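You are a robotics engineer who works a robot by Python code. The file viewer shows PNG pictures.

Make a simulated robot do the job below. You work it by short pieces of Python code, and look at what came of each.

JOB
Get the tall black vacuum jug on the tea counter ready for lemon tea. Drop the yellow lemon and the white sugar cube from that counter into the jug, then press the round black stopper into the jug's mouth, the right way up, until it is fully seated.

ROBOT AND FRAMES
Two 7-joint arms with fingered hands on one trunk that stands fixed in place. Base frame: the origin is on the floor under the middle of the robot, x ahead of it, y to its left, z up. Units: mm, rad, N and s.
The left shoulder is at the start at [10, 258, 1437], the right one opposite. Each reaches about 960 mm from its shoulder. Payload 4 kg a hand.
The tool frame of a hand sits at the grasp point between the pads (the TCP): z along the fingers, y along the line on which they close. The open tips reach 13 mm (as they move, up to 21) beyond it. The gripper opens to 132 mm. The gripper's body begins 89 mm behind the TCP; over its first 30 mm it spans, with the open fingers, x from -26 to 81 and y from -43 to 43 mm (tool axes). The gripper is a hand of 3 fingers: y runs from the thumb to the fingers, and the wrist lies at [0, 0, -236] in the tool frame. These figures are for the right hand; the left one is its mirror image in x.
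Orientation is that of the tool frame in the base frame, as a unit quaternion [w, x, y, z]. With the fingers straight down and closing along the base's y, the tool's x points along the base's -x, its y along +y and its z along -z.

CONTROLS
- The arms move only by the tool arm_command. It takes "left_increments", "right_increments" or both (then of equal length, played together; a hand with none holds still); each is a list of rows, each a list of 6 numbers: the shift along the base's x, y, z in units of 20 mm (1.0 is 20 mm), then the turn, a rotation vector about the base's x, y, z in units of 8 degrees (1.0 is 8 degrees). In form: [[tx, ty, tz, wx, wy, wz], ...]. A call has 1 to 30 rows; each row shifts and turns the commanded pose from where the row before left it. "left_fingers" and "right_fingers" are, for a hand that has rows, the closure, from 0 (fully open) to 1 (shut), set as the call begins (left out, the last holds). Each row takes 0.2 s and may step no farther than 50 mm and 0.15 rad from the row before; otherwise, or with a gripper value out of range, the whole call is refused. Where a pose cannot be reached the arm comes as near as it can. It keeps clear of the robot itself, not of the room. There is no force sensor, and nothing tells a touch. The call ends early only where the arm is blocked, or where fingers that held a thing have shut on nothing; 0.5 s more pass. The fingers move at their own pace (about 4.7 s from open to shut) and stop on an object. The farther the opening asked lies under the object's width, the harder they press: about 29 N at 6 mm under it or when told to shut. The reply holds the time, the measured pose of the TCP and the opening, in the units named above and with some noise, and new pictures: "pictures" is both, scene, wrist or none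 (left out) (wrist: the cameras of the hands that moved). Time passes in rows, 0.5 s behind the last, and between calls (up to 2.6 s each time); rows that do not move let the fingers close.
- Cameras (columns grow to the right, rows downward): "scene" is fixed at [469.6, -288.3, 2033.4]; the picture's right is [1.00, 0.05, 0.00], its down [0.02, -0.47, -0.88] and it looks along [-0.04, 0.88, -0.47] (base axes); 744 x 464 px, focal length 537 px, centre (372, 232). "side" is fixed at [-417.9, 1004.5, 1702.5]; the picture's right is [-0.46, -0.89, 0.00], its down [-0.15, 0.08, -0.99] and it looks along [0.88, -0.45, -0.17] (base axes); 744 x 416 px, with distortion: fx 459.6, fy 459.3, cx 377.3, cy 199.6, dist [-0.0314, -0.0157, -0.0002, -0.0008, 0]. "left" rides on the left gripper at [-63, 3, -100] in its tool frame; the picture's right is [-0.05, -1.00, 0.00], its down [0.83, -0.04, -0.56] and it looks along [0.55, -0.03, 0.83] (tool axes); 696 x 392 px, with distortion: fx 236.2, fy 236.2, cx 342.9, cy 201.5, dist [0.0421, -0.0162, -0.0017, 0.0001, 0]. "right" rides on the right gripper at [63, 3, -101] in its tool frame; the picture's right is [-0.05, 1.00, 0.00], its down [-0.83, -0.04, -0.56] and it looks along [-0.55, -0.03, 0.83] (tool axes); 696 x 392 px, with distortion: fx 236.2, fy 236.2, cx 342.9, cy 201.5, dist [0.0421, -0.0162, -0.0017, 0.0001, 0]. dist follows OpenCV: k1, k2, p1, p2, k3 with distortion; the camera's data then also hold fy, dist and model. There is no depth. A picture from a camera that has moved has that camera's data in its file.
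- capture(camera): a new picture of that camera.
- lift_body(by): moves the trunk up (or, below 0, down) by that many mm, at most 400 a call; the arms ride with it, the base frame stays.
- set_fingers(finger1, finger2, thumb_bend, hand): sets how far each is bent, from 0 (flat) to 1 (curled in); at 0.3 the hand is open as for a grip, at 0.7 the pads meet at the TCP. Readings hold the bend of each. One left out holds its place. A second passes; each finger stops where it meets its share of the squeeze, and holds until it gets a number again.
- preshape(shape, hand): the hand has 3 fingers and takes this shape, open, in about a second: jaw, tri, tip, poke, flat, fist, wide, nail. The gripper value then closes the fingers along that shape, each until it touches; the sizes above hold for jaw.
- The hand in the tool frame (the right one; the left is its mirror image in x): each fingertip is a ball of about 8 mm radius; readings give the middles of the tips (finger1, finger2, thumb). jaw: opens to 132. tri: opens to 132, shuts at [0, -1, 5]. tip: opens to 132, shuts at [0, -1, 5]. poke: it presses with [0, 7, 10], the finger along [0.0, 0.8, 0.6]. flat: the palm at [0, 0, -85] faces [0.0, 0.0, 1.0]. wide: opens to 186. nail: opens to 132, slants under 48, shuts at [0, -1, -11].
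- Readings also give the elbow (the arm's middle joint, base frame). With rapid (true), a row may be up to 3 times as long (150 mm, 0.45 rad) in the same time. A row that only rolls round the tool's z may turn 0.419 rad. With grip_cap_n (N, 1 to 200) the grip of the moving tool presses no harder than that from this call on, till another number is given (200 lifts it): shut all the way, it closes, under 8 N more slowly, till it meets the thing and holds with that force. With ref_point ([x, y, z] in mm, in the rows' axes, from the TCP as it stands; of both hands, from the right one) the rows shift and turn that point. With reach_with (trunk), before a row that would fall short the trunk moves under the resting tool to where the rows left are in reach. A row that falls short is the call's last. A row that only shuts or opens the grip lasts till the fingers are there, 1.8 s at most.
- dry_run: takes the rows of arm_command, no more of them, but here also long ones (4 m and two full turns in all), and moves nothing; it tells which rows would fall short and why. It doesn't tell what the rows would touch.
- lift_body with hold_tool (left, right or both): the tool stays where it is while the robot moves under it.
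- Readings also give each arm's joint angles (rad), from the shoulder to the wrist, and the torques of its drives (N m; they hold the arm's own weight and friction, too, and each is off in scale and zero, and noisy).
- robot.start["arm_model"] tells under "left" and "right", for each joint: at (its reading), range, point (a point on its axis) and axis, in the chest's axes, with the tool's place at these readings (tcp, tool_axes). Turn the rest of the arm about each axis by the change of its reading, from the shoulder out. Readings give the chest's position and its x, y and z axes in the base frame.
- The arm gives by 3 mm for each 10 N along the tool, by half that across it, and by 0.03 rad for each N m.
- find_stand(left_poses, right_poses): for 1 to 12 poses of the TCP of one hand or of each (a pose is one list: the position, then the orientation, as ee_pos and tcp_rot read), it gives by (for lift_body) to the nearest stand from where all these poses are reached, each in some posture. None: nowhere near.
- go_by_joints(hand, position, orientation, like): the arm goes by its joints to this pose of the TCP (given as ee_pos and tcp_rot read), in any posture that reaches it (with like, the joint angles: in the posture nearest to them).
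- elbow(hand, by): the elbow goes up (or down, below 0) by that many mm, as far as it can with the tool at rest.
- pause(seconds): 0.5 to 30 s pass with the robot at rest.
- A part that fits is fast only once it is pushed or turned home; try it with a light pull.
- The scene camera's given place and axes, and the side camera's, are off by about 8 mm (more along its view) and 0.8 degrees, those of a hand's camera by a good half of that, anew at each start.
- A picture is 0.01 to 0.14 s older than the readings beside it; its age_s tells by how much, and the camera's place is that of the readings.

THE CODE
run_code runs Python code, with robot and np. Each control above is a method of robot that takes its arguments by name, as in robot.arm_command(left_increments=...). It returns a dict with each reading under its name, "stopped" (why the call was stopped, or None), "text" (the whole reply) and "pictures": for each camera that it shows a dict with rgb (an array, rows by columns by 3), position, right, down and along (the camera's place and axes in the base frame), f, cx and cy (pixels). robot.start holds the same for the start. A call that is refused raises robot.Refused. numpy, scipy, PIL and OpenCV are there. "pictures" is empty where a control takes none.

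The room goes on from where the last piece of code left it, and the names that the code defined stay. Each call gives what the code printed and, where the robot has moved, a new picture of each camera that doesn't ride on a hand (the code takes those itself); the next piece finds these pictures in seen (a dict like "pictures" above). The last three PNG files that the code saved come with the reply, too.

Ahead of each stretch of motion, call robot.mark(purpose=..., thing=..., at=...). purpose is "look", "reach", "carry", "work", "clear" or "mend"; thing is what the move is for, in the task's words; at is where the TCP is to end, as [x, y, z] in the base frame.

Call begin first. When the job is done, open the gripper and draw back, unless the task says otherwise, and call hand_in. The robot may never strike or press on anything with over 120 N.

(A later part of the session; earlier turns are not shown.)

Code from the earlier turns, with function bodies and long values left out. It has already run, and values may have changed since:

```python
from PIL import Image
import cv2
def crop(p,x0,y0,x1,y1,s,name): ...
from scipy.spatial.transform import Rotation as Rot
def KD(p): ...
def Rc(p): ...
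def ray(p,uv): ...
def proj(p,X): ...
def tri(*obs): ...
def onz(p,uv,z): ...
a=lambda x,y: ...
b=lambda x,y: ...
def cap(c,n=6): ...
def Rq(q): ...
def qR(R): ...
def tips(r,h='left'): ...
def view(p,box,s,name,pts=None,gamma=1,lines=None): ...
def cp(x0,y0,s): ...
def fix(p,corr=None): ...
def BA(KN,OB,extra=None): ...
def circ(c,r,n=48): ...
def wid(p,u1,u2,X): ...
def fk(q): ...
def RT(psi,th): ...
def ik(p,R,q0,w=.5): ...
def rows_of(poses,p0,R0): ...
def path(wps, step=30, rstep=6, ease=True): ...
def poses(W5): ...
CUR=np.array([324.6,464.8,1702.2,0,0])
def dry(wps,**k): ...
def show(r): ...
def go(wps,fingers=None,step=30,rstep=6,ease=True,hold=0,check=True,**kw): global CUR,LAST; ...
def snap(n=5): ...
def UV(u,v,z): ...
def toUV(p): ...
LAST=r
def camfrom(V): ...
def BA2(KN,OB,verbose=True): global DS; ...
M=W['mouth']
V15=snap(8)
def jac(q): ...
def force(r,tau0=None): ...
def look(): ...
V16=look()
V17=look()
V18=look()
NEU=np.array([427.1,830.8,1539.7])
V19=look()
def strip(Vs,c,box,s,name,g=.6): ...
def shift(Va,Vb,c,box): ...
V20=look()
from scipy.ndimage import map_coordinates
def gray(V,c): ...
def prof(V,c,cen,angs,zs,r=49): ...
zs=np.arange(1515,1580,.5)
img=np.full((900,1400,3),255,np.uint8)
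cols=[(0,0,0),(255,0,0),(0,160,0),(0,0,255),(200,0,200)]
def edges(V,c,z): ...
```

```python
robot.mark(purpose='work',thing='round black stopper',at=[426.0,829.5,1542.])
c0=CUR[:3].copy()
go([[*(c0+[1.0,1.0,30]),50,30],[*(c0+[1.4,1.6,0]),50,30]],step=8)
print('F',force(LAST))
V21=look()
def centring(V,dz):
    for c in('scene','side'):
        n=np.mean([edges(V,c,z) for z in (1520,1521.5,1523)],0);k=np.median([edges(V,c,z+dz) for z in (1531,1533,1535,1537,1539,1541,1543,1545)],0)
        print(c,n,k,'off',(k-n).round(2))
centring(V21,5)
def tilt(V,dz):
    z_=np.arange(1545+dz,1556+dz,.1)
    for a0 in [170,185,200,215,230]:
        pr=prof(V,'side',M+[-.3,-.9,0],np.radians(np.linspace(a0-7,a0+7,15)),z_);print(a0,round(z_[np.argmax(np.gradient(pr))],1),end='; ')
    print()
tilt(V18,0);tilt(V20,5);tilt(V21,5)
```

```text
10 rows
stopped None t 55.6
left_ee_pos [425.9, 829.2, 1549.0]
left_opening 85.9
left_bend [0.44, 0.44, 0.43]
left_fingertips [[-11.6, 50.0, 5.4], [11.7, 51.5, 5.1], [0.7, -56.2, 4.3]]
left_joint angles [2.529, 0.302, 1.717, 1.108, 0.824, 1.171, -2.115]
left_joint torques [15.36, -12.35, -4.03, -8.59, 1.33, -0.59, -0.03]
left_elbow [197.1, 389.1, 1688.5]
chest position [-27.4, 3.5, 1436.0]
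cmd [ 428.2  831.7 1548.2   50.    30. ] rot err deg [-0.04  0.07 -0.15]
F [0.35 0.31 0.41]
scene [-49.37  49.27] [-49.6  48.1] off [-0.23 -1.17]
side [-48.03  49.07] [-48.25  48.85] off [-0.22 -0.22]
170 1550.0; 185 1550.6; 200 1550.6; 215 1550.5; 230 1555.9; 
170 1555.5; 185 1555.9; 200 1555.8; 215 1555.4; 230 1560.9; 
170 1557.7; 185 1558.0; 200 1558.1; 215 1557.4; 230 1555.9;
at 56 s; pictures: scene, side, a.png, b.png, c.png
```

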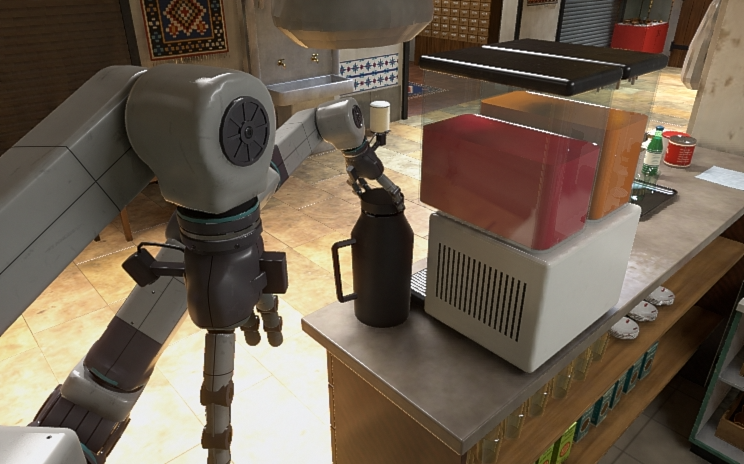

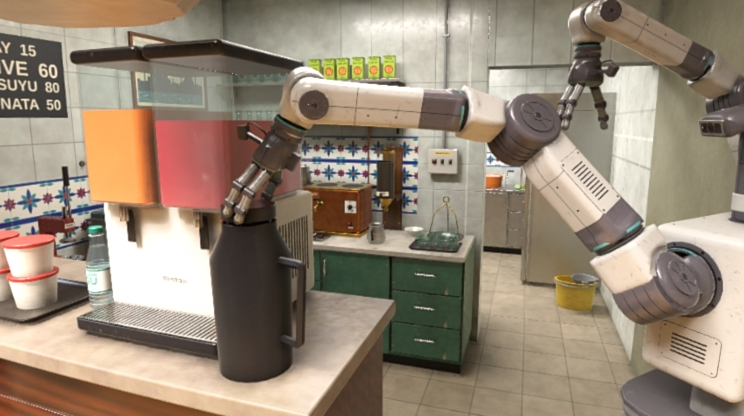

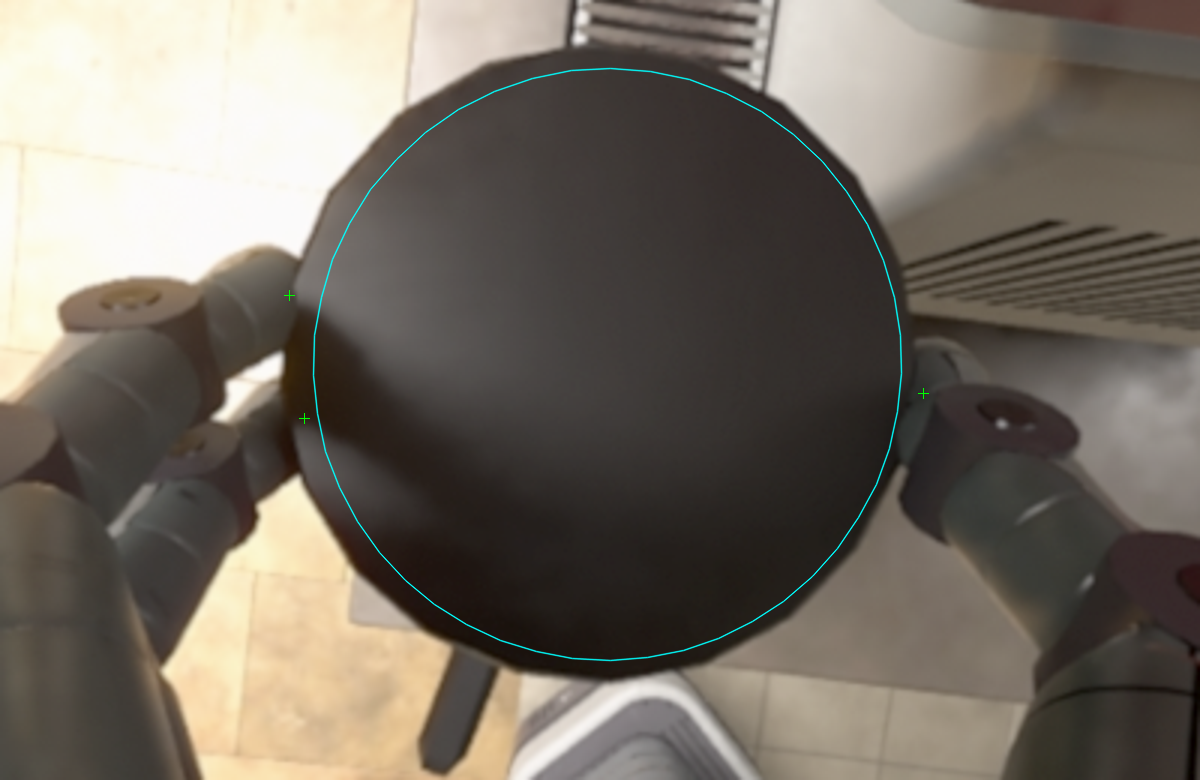

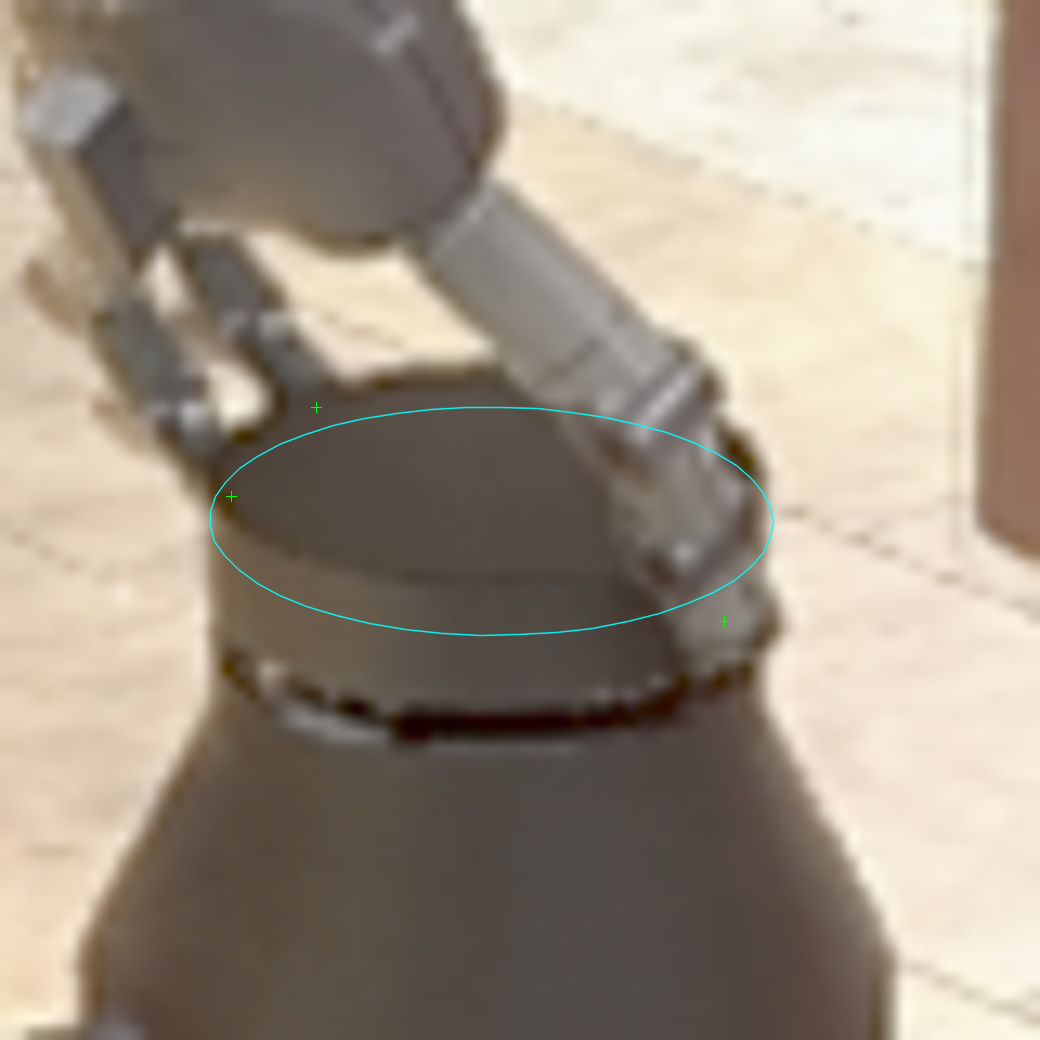

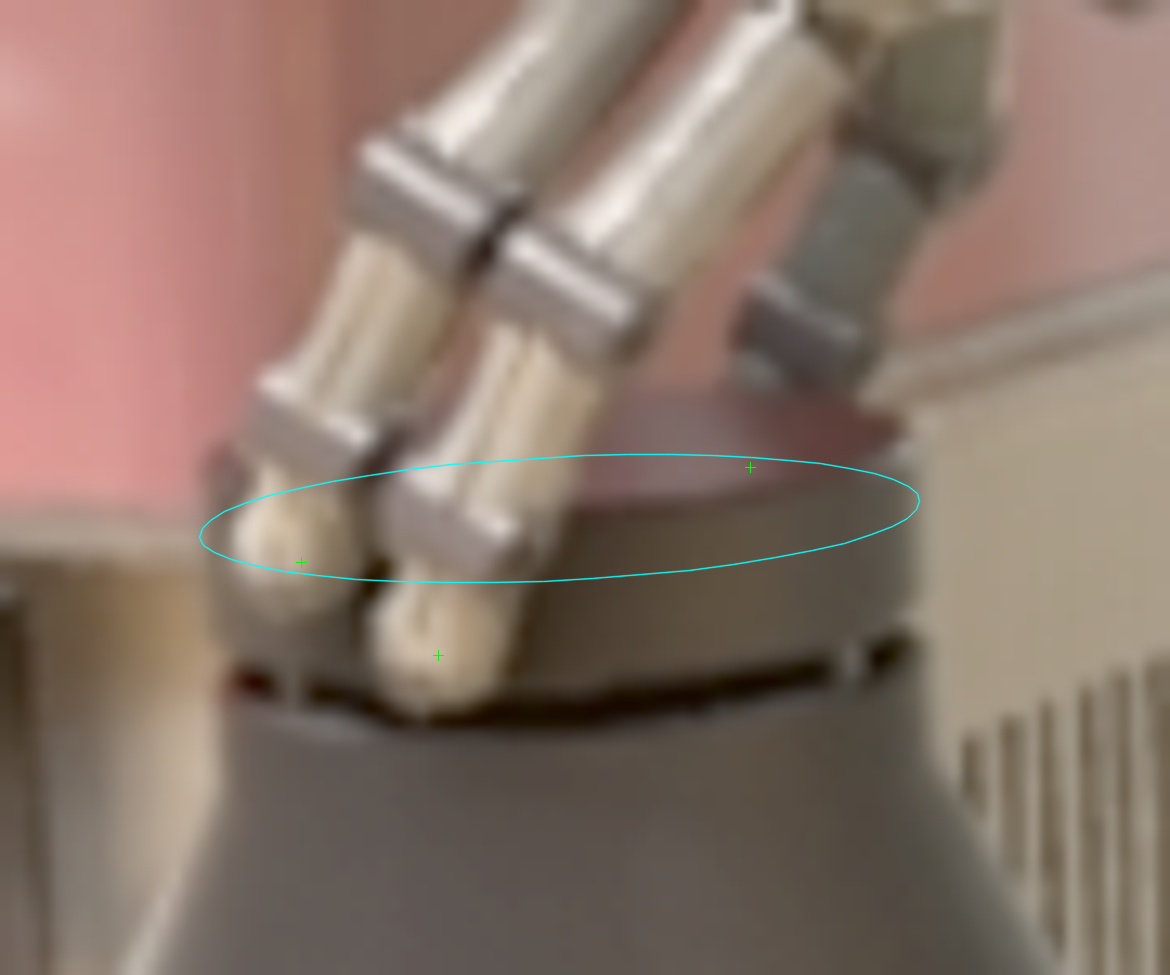

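```python
NEU=np.array([428.5,831.7,1543.2])
def pressed(dz): return [*(NEU+[.103*dz,.235*dz,-dz]),50,30-.05*dz]
go([pressed(0),pressed(17),pressed(34)],step=3.5,ease=False,hold=2)
print('F',force(LAST))
V22=look();centring(V22,0);tilt(V22,0)
print(shift(V15,V22,'side',(214,360,296,386)),shift(V15,V22,'scene',(328,236,358,306)))
```

```text
14 rows
stopped None t 58.7
left_ee_pos [429.4, 833.7, 1525.1]
left_opening 84.7
left_bend [0.44, 0.45, 0.44]
left_fingertips [[-12.2, 52.1, 4.7], [11.9, 48.6, 5.1], [-0.1, -54.1, 4.3]]
left_joint angles [2.496, 0.333, 1.742, 1.107, 0.84, 1.141, -2.122]
left_joint torques [6.25, -3.13, 0.09, 0.96, -1.54, 1.58, -0.16]
left_elbow [200.5, 401.8, 1680.2]
chest position [-29.7, -2.0, 1436.8]
cmd [ 432.    839.69 1509.2    50.     28.3 ] rot err deg [ 0.73 -0.47 -0.13]
F [ -0.35   0.15 -21.68]
scene [-49.37  49.3 ] [-50.25  47.95] off [-0.88 -1.35]
side [-44.3   49.33] [-50.3   46.85] off [-6.   -2.48]
170 1555.9; 185 1550.7; 200 1550.9; 215 1549.6; 230 1555.9; 
[ 0.46 -0.15] [-0.01  0.21]
at 59 s; pictures: scene, side, a.png, b.png, c.png
```

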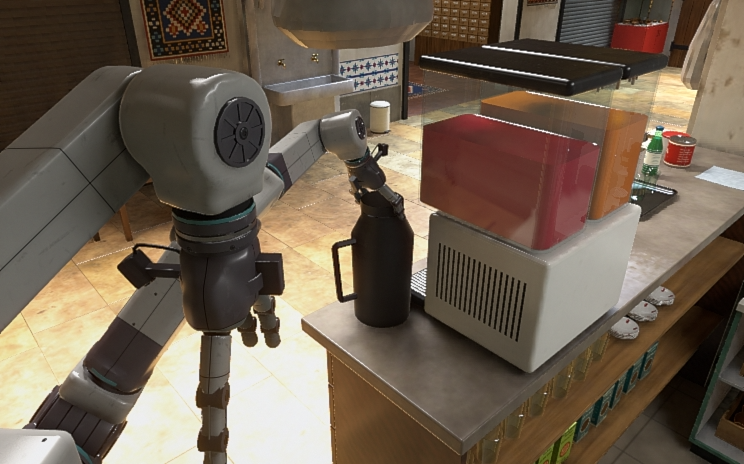

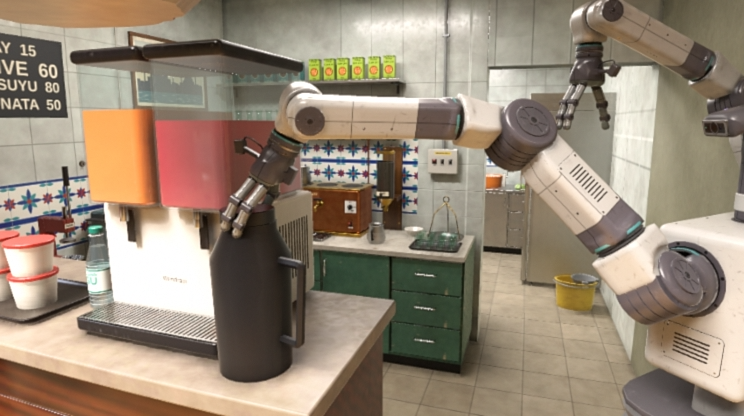

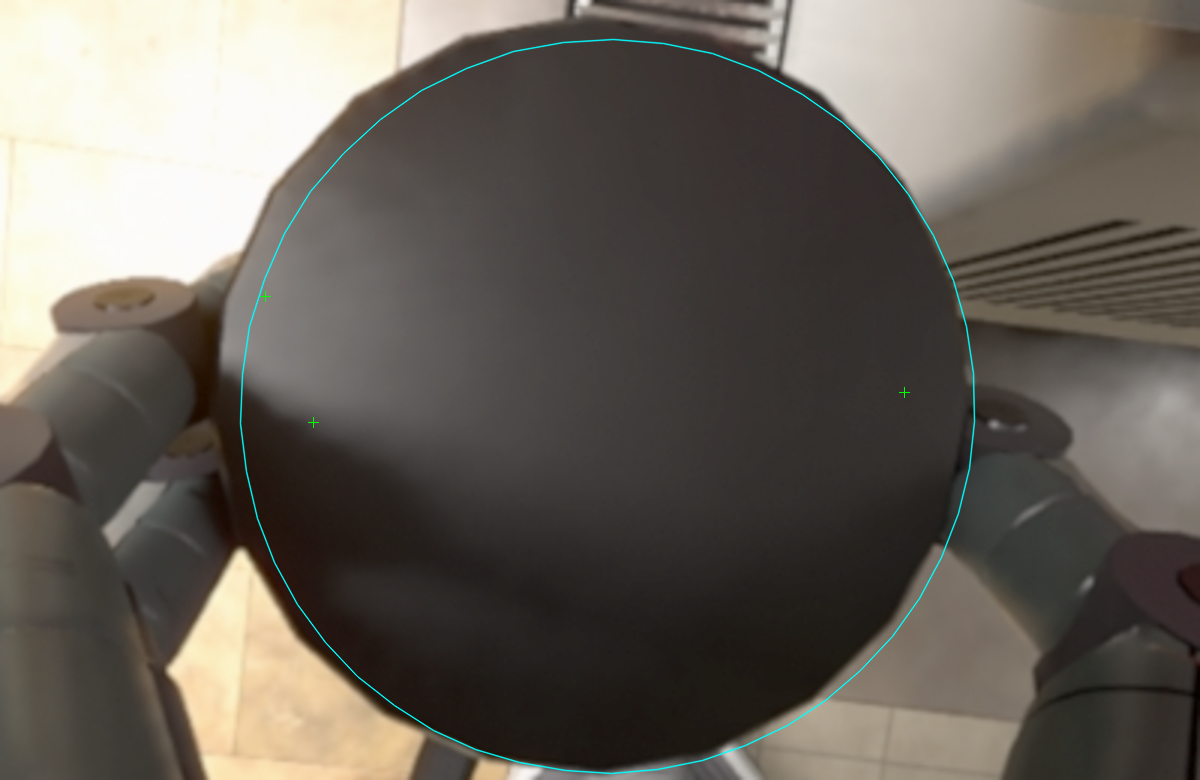

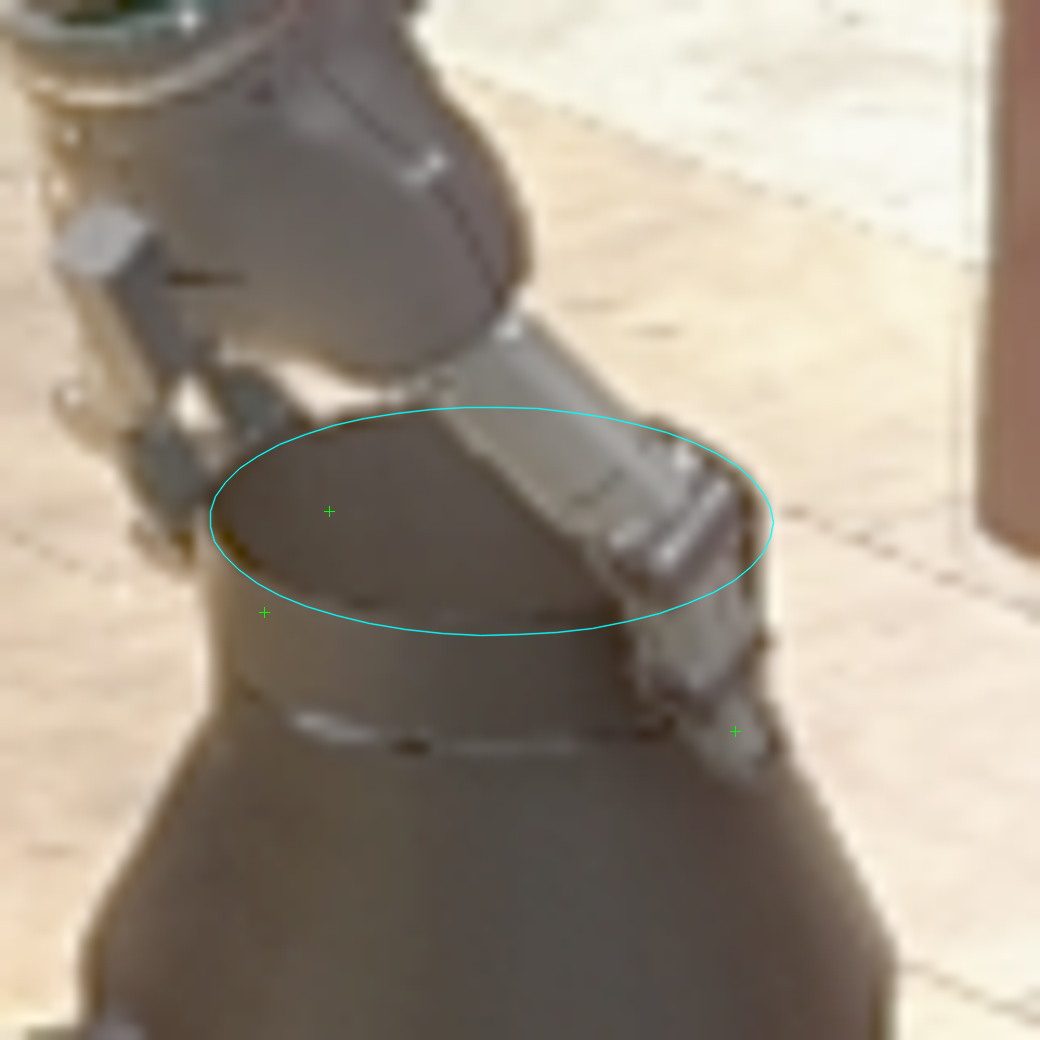

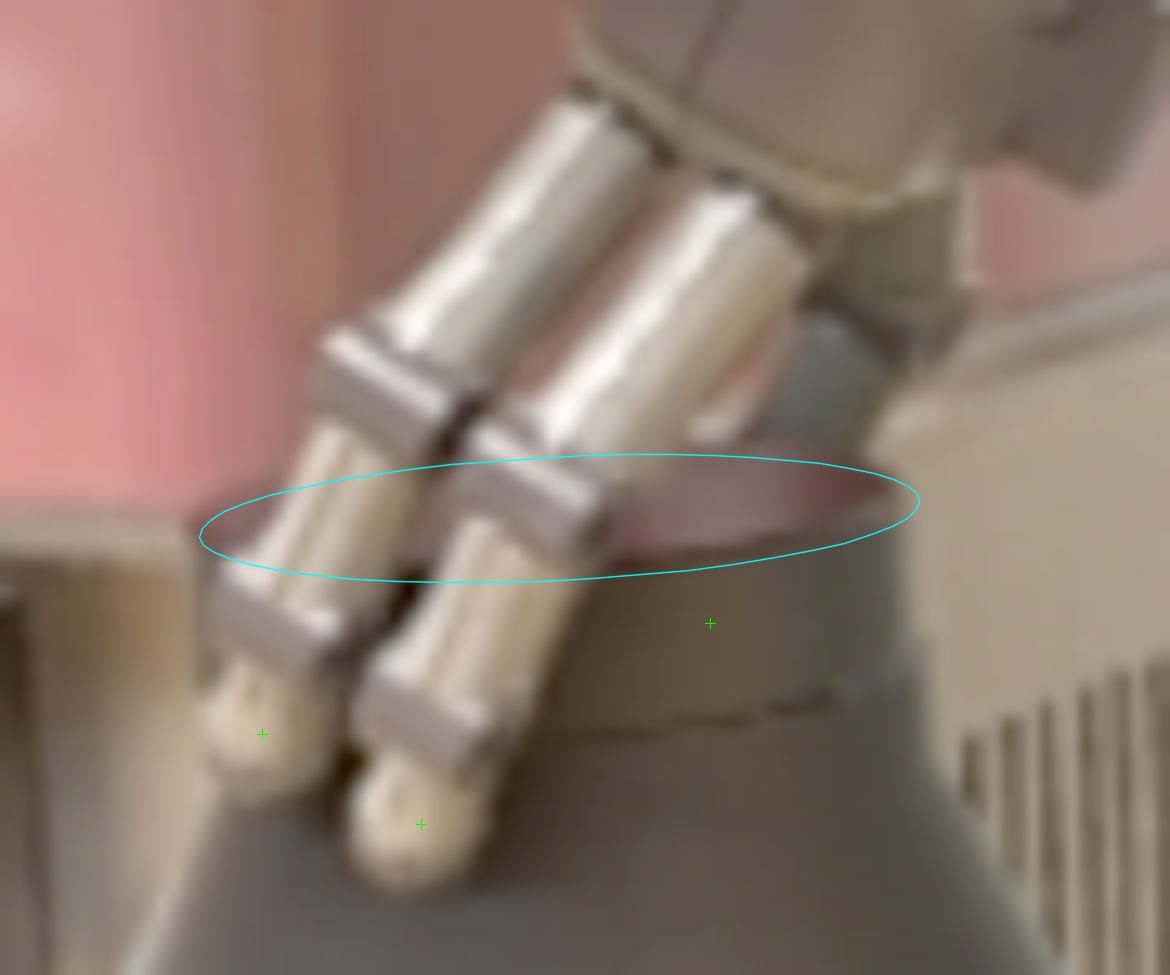

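```python
robot.mark(purpose='mend',thing='round black stopper',at=[425.6,831.7,1545.])
go([[431.6,836.0,1524.0,50,29.1]],step=5,ease=False)
go([],fingers=.12,hold=1)
go([[428.0,834.0,1545.0,50,30]],step=8,ease=False)
go([],fingers=.45,hold=1,grip_cap_n=22)
print('F',force(LAST))
V23=snap(8);centring(V23,0);tilt(V23,0)
robot.mark(purpose='work',thing='round black stopper',at=[425.6,831.7,1549.])
go([[*(CUR[:3]+[0,0,4]),50,30]],step=2,ease=False)
print('F',force(LAST))
V24=look();centring(V24,3);tilt(V24,3)
print(shift(V15,V24,'side',(214,360,296,386)),shift(V15,V24,'scene',(328,236,358,306)))
```

```text
4 rows
stopped None t 59.7
left_ee_pos [430.3, 834.9, 1525.1]
left_opening 84.7
left_bend [0.44, 0.45, 0.44]
left_fingertips [[-12.2, 52.1, 4.7], [11.9, 48.6, 5.1], [-0.1, -54.1, 4.3]]
left_joint angles [2.505, 0.321, 1.738, 1.119, 0.834, 1.147, -2.122]
left_joint torques [14.58, -10.19, -4.16, -6.9, 0.69, -0.46, -0.06]
left_elbow [202.2, 395.0, 1685.9]
chest position [-27.8, 2.1, 1434.8]
cmd [ 431.6  836.  1524.    50.    29.1] rot err deg [0.06 0.1  0.03]
1 rows
stopped None t 61.3
left_ee_pos [429.0, 834.3, 1525.1]
left_opening 116.9
left_bend [0.35, 0.35, 0.35]
left_fingertips [[-12.6, 66.5, 5.7], [12.3, 66.0, 5.8], [-0.3, -66.1, 4.0]]
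left_joint angles [2.506, 0.318, 1.738, 1.126, 0.833, 1.145, -2.126]
left_joint torques [15.04, -11.05, -3.95, -8.17, 1.13, -0.43, -0.05]
left_elbow [198.5, 396.3, 1688.6]
chest position [-28.2, 2.9, 1435.4]
cmd [ 431.6  836.  1524.    50.    29.1] rot err deg [ 0.02  0.24 -0.1 ]
3 rows
stopped None t 62.7
left_ee_pos [424.9, 832.0, 1547.4]
left_opening 116.8
left_bend [0.35, 0.35, 0.35]
left_fingertips [[-12.6, 66.5, 5.7], [12.3, 66.0, 5.8], [-0.3, -66.1, 4.0]]
left_joint angles [2.527, 0.307, 1.717, 1.107, 0.829, 1.168, -2.119]
left_joint torques [14.6, -11.19, -3.65, -8.27, 1.24, -0.54, -0.01]
left_elbow [195.0, 390.3, 1692.1]
chest position [-28.3, 2.7, 1435.4]
cmd [ 428.  834. 1545.   50.   30.] rot err deg [ 0.01  0.22 -0.11]
1 rows
stopped None t 64.2
left_ee_pos [425.1, 832.3, 1547.0]
left_opening 89.0
left_bend [0.44, 0.44, 0.43]
left_fingertips [[-12.8, 51.0, 5.0], [11.9, 50.8, 6.1], [-0.7, -55.8, 4.5]]
left_joint angles [2.525, 0.307, 1.717, 1.107, 0.829, 1.168, -2.119]
left_joint torques [14.56, -11.63, -4.05, -7.82, 1.11, -0.41, -0.03]
left_elbow [195.0, 390.3, 1692.1]
chest position [-28.2, 2.8, 1435.4]
cmd [ 428.  834. 1545.   50.   30.] rot err deg [ 0.01  0.22 -0.11]
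F [-0.21  0.18 -0.94]
scene [-49.33  50.6 ] [-50.85  48.15] off [-1.52 -2.45]
side [-48.13  49.03] [-48.9  47.4] off [-0.77 -1.63]
170 1550.4; 185 1550.7; 200 1550.9; 215 1549.7; 230 1555.9; 
2 rows
stopped None t 65.0
left_ee_pos [424.6, 832.2, 1550.0]
left_opening 88.3
left_bend [0.44, 0.44, 0.43]
left_fingertips [[-12.8, 51.0, 5.0], [11.9, 50.8, 6.1], [-0.7, -55.8, 4.5]]
left_joint angles [2.527, 0.311, 1.712, 1.096, 0.827, 1.176, -2.115]
left_joint torques [15.96, -12.4, -3.71, -8.27, 1.26, -0.59, 0.0]
left_elbow [193.8, 392.5, 1690.2]
chest position [-28.1, 3.0, 1435.4]
cmd [ 428.  834. 1549.   50.   30.] rot err deg [ 0.01  0.22 -0.11]
F [0.57 0.35 0.06]
scene [-49.33  48.83] [-51.35  47.75] off [-2.02 -1.08]
side [-47.83  49.03] [-49.05  47.55] off [-1.22 -1.48]
170 1553.4; 185 1553.3; 200 1553.6; 215 1552.6; 230 1551.8; 
[ 0.44 -0.13] [-0.04  0.17]
at 65 s; pictures: scene, side, a.png, b.png, c.png
```

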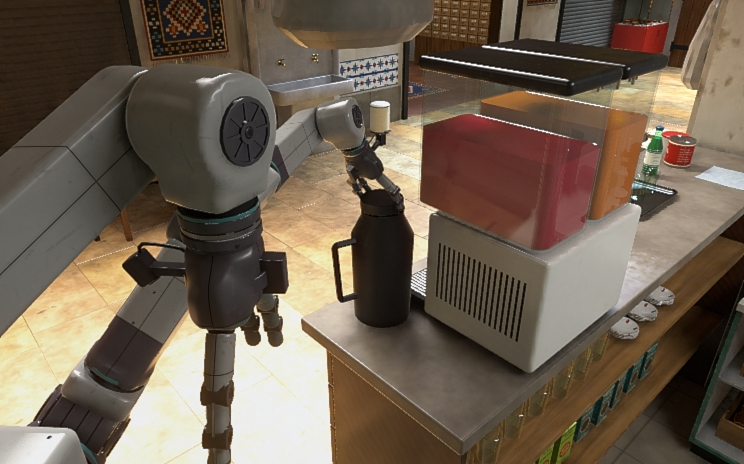

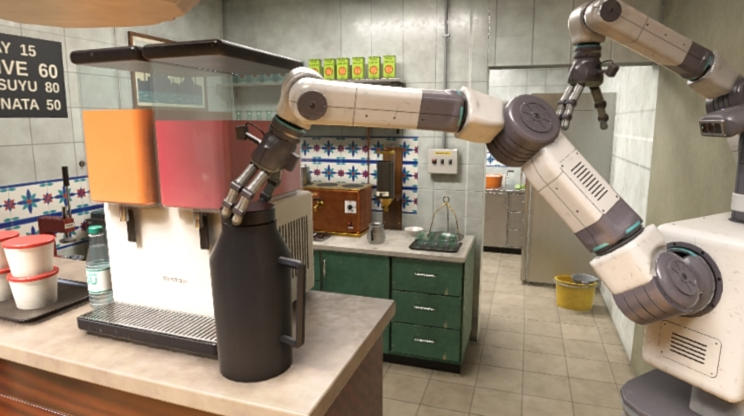

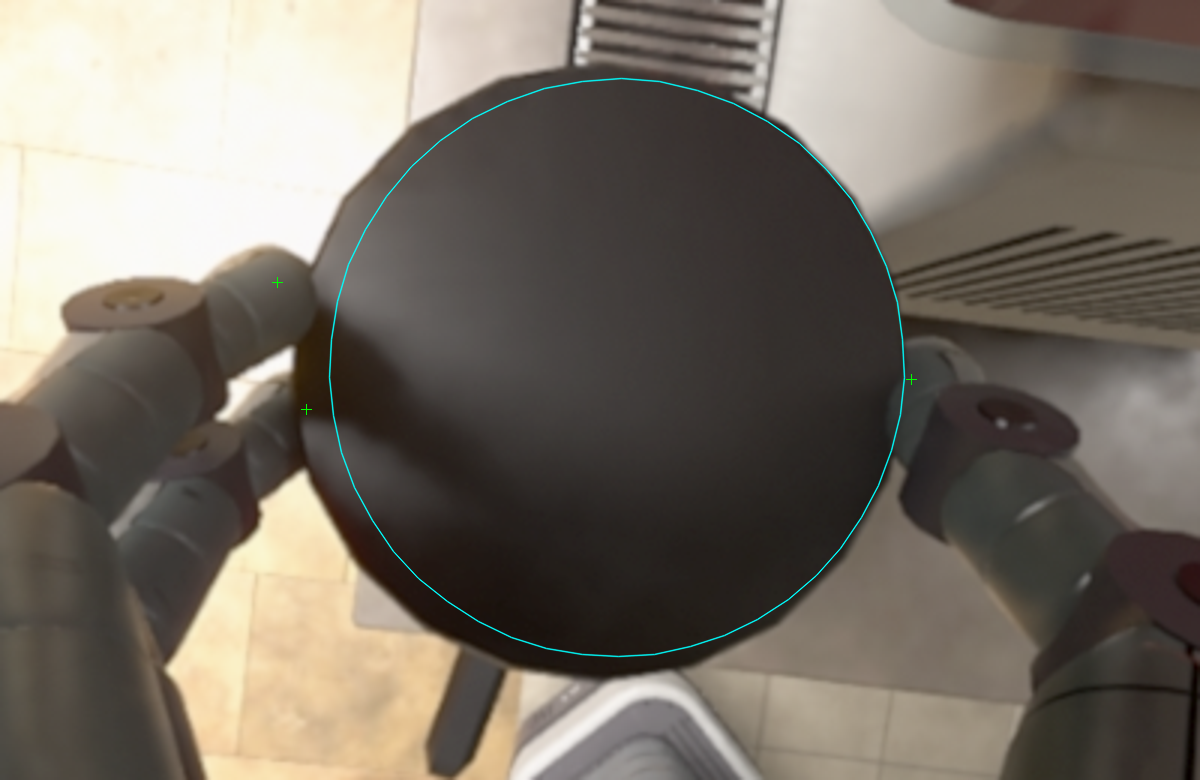

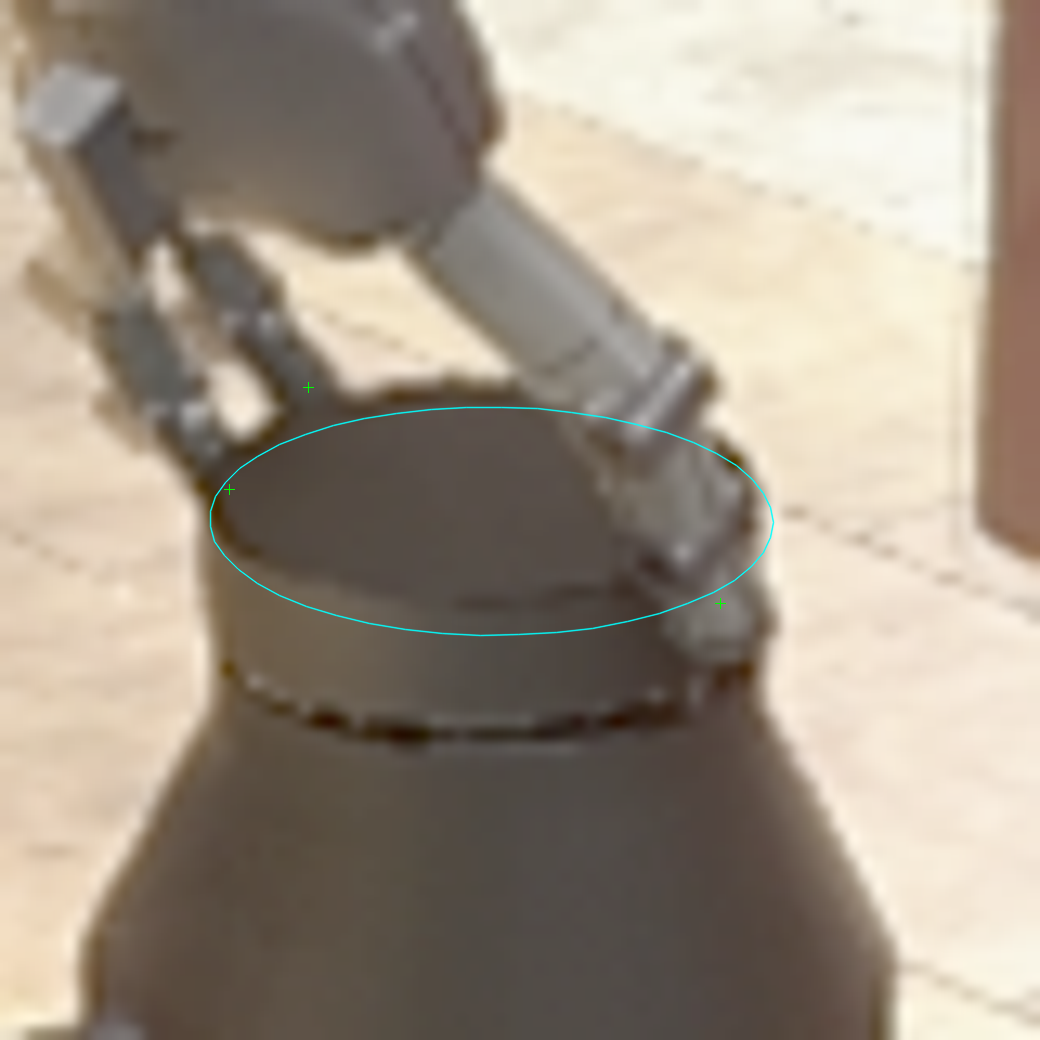

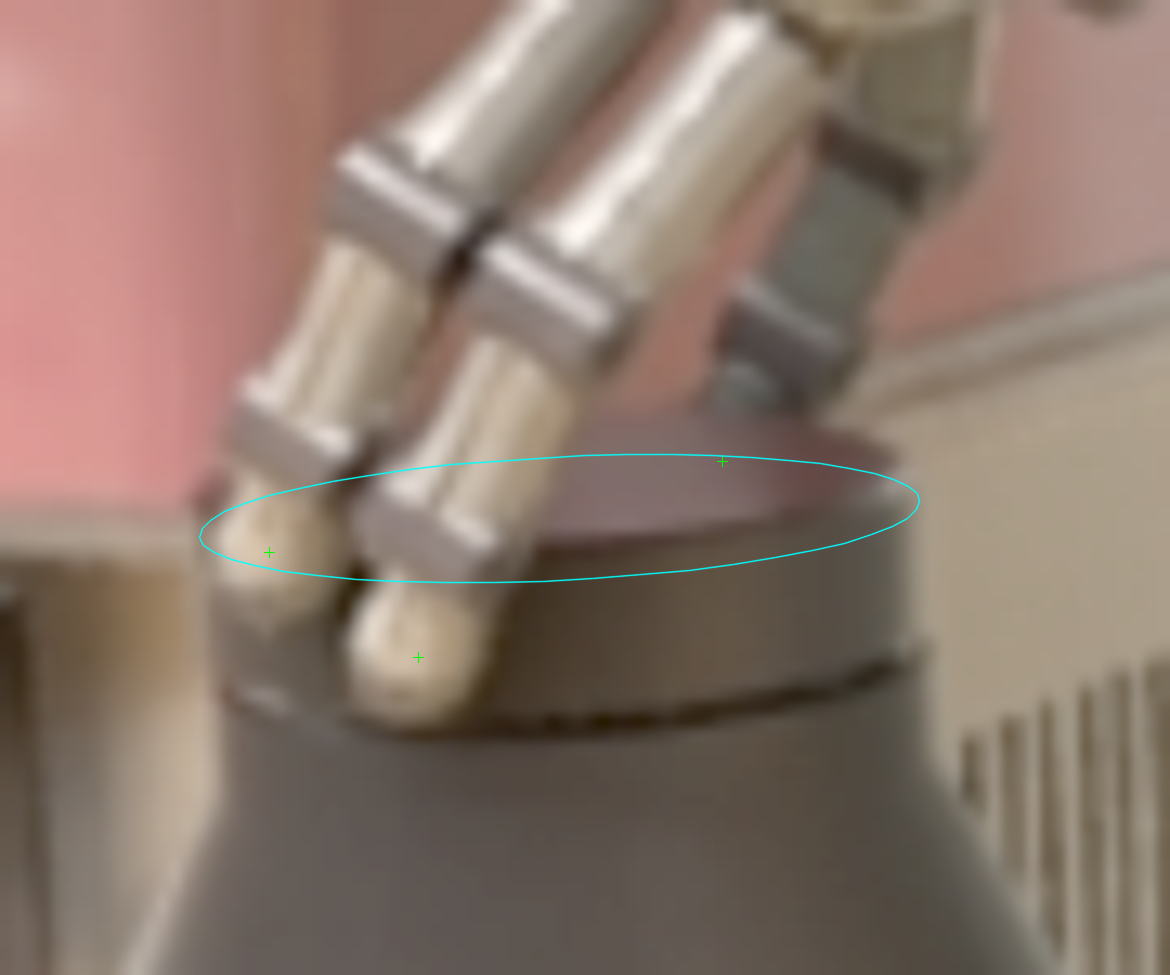

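```python
robot.mark(purpose='work',thing='round black stopper',at=[426.0,830.5,1547.])
c0=CUR[:3].copy()
go([[*(c0+[.8,-1.0,26]),50,30],[*(c0+[1.2,-1.6,4]),50,30],[*(c0+[1.2,-1.6,-3.5]),50,30]],step=7,hold=1)
print('F',force(LAST))
V25=look();centring(V25,0);tilt(V25,0)
```

```text
11 rows
stopped None t 67.3
left_ee_pos [426.9, 830.0, 1547.0]
left_opening 88.5
left_bend [0.44, 0.44, 0.43]
left_fingertips [[-12.8, 51.0, 5.0], [12.0, 51.7, 6.7], [-0.7, -55.8, 4.5]]
left_joint angles [2.524, 0.302, 1.717, 1.112, 0.833, 1.168, -2.119]
left_joint torques [15.04, -12.08, -3.96, -8.57, 1.23, -0.43, -0.03]
left_elbow [194.9, 389.9, 1691.5]
chest position [-28.2, 3.0, 1435.4]
cmd [ 429.2  832.4 1545.5   50.    30. ] rot err deg [ 0.11  0.02 -0.14]
F [ 0.05 -0.15 -0.05]
scene [-49.3   51.37] [-49.3   48.25] off [ 0.   -3.12]
side [-47.83  49.1 ] [-47.05  49.5 ] off [0.78 0.4 ]
170 1550.5; 185 1550.9; 200 1550.9; 215 1549.1; 230 1548.7;
at 67 s; pictures: scene, side, a.png, b.png, c.png
```

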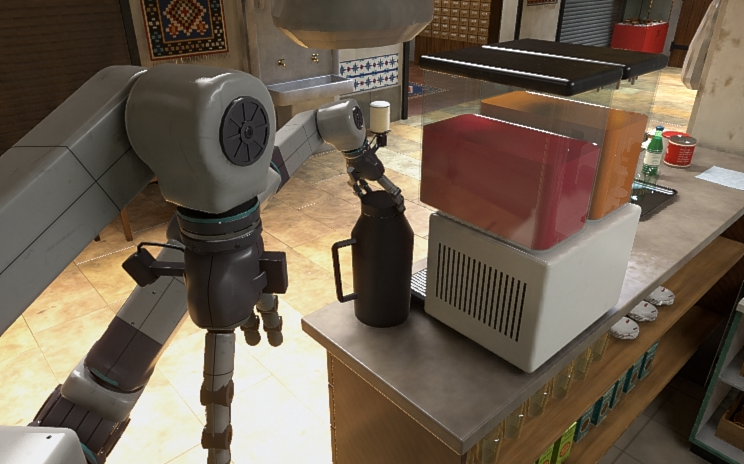

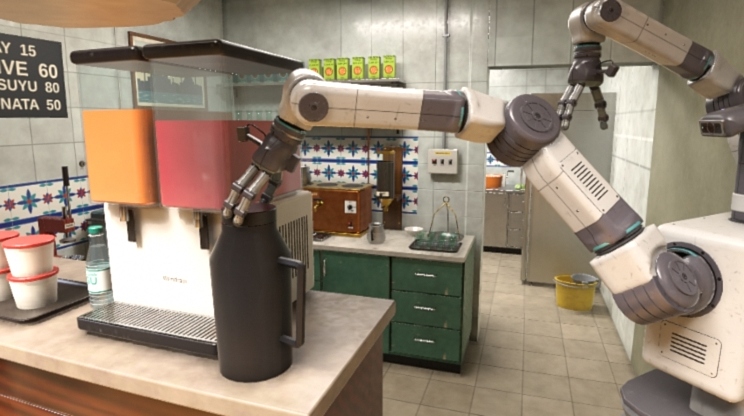

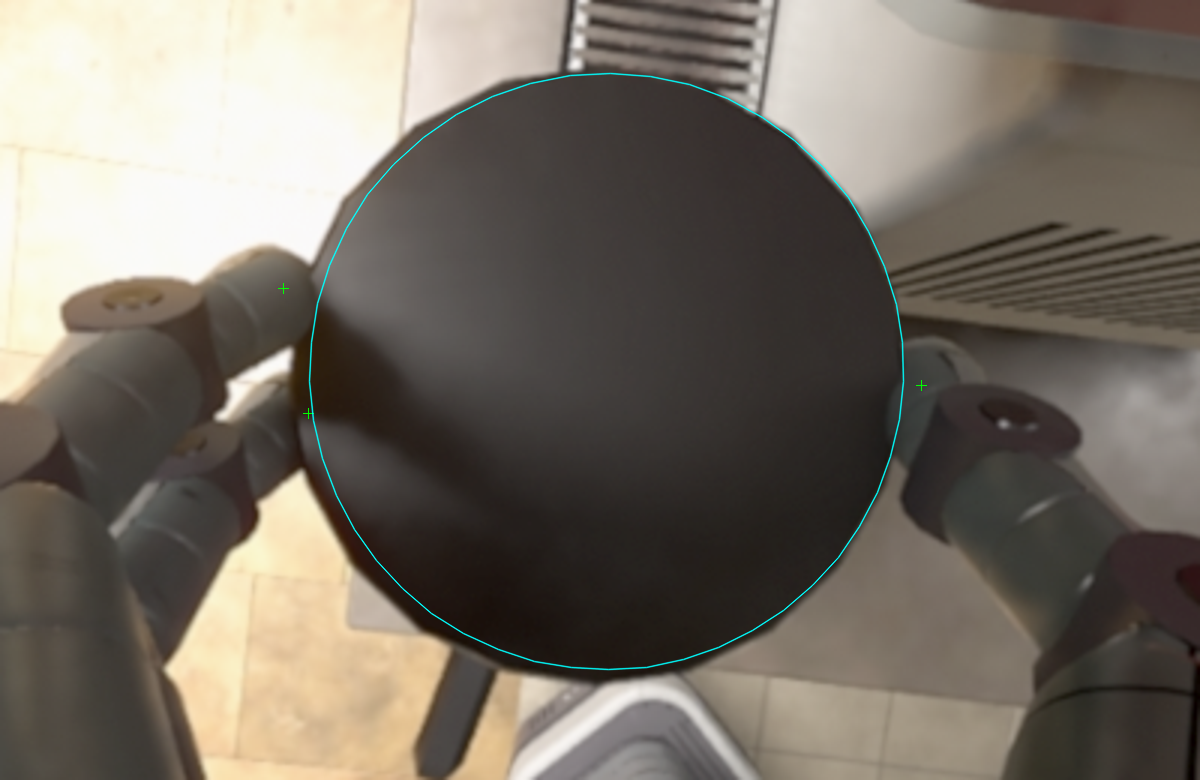

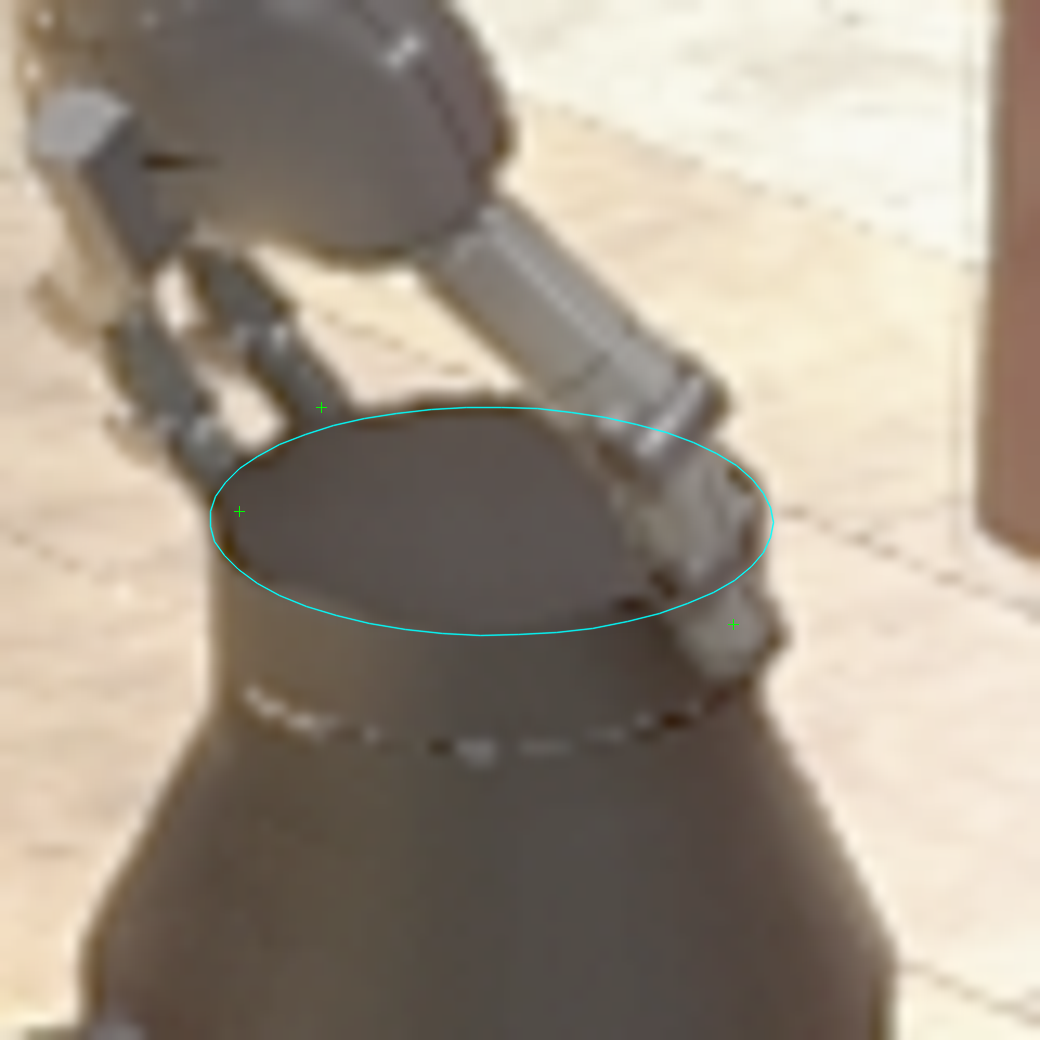

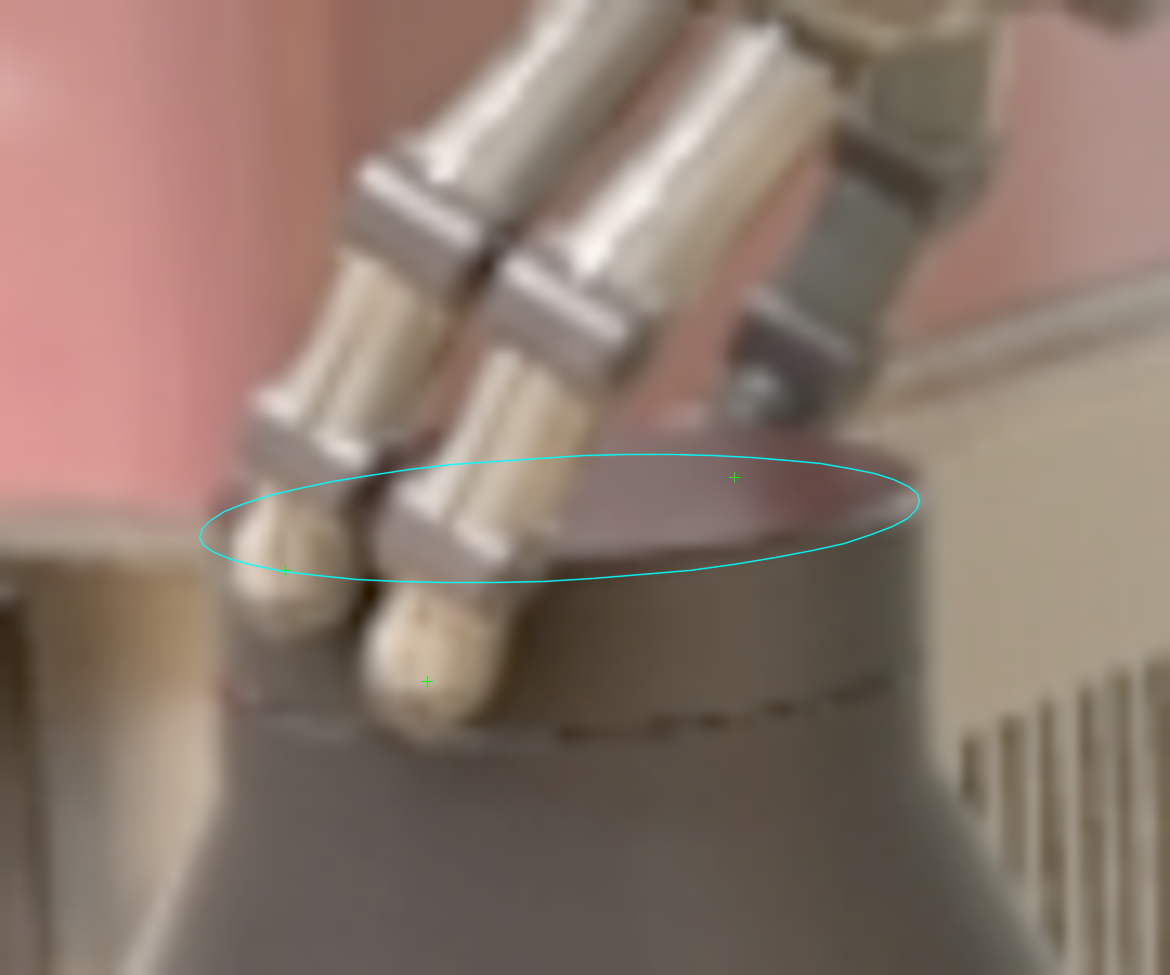

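```python
RT0=RT
def RT(psi,th,roll=0):
    h=np.array([np.cos(np.radians(psi)),np.sin(np.radians(psi)),0])
    return Rot.from_rotvec(h*np.radians(roll)).as_matrix()@RT0(psi,th)
def poses(W5): return [(w[:3],RT(*w[3:])) for w in W5]
CUR=np.r_[CUR[:5],0]
TOP=np.array([428.8,829.0,1550.3]);OFF=np.array([2.6,2.2,-1.5])
PC=TOP+[0,0,8]-RT(50,30,6)@np.array([6,-.5,4.6])+OFF
print(PC)
robot.mark(purpose='work',thing='round black stopper',at=[float(x) for x in PC-OFF])
go([],fingers=.16,hold=1,grip_cap_n=200)
go([[*(PC+[0,0,10]),50,30,6]],step=10,rstep=2)
go([],fingers=.62,hold=2)
V26=look();centring(V26,0);tilt(V26,0);print(tips(LAST));print('F',force(LAST))
```

```text
[ 433.44  833.27 1563.8 ]
1 rows
stopped None t 68.7
left_ee_pos [426.6, 829.7, 1547.0]
left_opening 110.5
left_bend [0.36, 0.37, 0.37]
left_fingertips [[-11.9, 63.4, 5.6], [12.5, 63.5, 6.0], [0.1, -65.0, 3.0]]
left_joint angles [2.524, 0.302, 1.717, 1.112, 0.831, 1.168, -2.119]
left_joint torques [14.75, -11.06, -3.85, -8.11, 1.12, -0.44, -0.05]
left_elbow [194.9, 389.9, 1691.5]
chest position [-28.3, 2.9, 1435.4]
cmd [ 429.2  832.4 1545.5   50.    30.     0. ] rot err deg [-0.04  0.07 -0.15]
5 rows
stopped None t 70.3
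left_ee_pos [431.8, 830.6, 1575.3]
left_opening 110.6
left_bend [0.36, 0.37, 0.37]
left_fingertips [[-11.9, 63.4, 5.6], [12.5, 63.5, 6.0], [0.1, -65.0, 3.0]]
left_joint angles [2.484, 0.311, 1.662, 0.983, 0.794, 1.232, -2.08]
left_joint torques [16.33, -11.58, -4.11, -7.72, 1.04, -0.4, 0.02]
left_elbow [205.1, 391.6, 1683.6]
chest position [-28.2, 3.0, 1435.4]
cmd [ 433.44  833.27 1573.8    50.     30.      6.  ] rot err deg [-0.23  0.05 -0.22]
2 rows
stopped None t 72.5
left_ee_pos [432.0, 830.4, 1575.1]
left_opening 49.0
left_bend [0.55, 0.55, 0.55]
left_fingertips [[-12.2, 32.3, 4.9], [11.5, 31.9, 4.3], [0.3, -33.6, 5.2]]
left_joint angles [2.484, 0.309, 1.662, 0.983, 0.794, 1.232, -2.079]
left_joint torques [15.82, -11.01, -3.97, -7.4, 1.06, -0.49, -0.03]
left_elbow [205.1, 391.6, 1683.6]
chest position [-28.2, 2.8, 1435.4]
cmd [ 433.44  833.27 1573.8    50.     30.      6.  ] rot err deg [-0.19 -0.05 -0.24]
scene [-49.4   48.93] [-50.9   47.95] off [-1.5  -0.98]
side [-47.8   48.97] [-46.55  49.8 ] off [1.25 0.83]
170 1548.3; 185 1550.0; 200 1550.6; 215 1549.7; 230 1548.7; 
[[ 416.03  860.98 1580.21]
 [ 401.99  845.55 1568.93]
 [ 458.66  810.89 1567.05]]
F [-0.3   0.74 -1.15]
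at 73 s; pictures: scene, side, a.png, b.png, c.png
```

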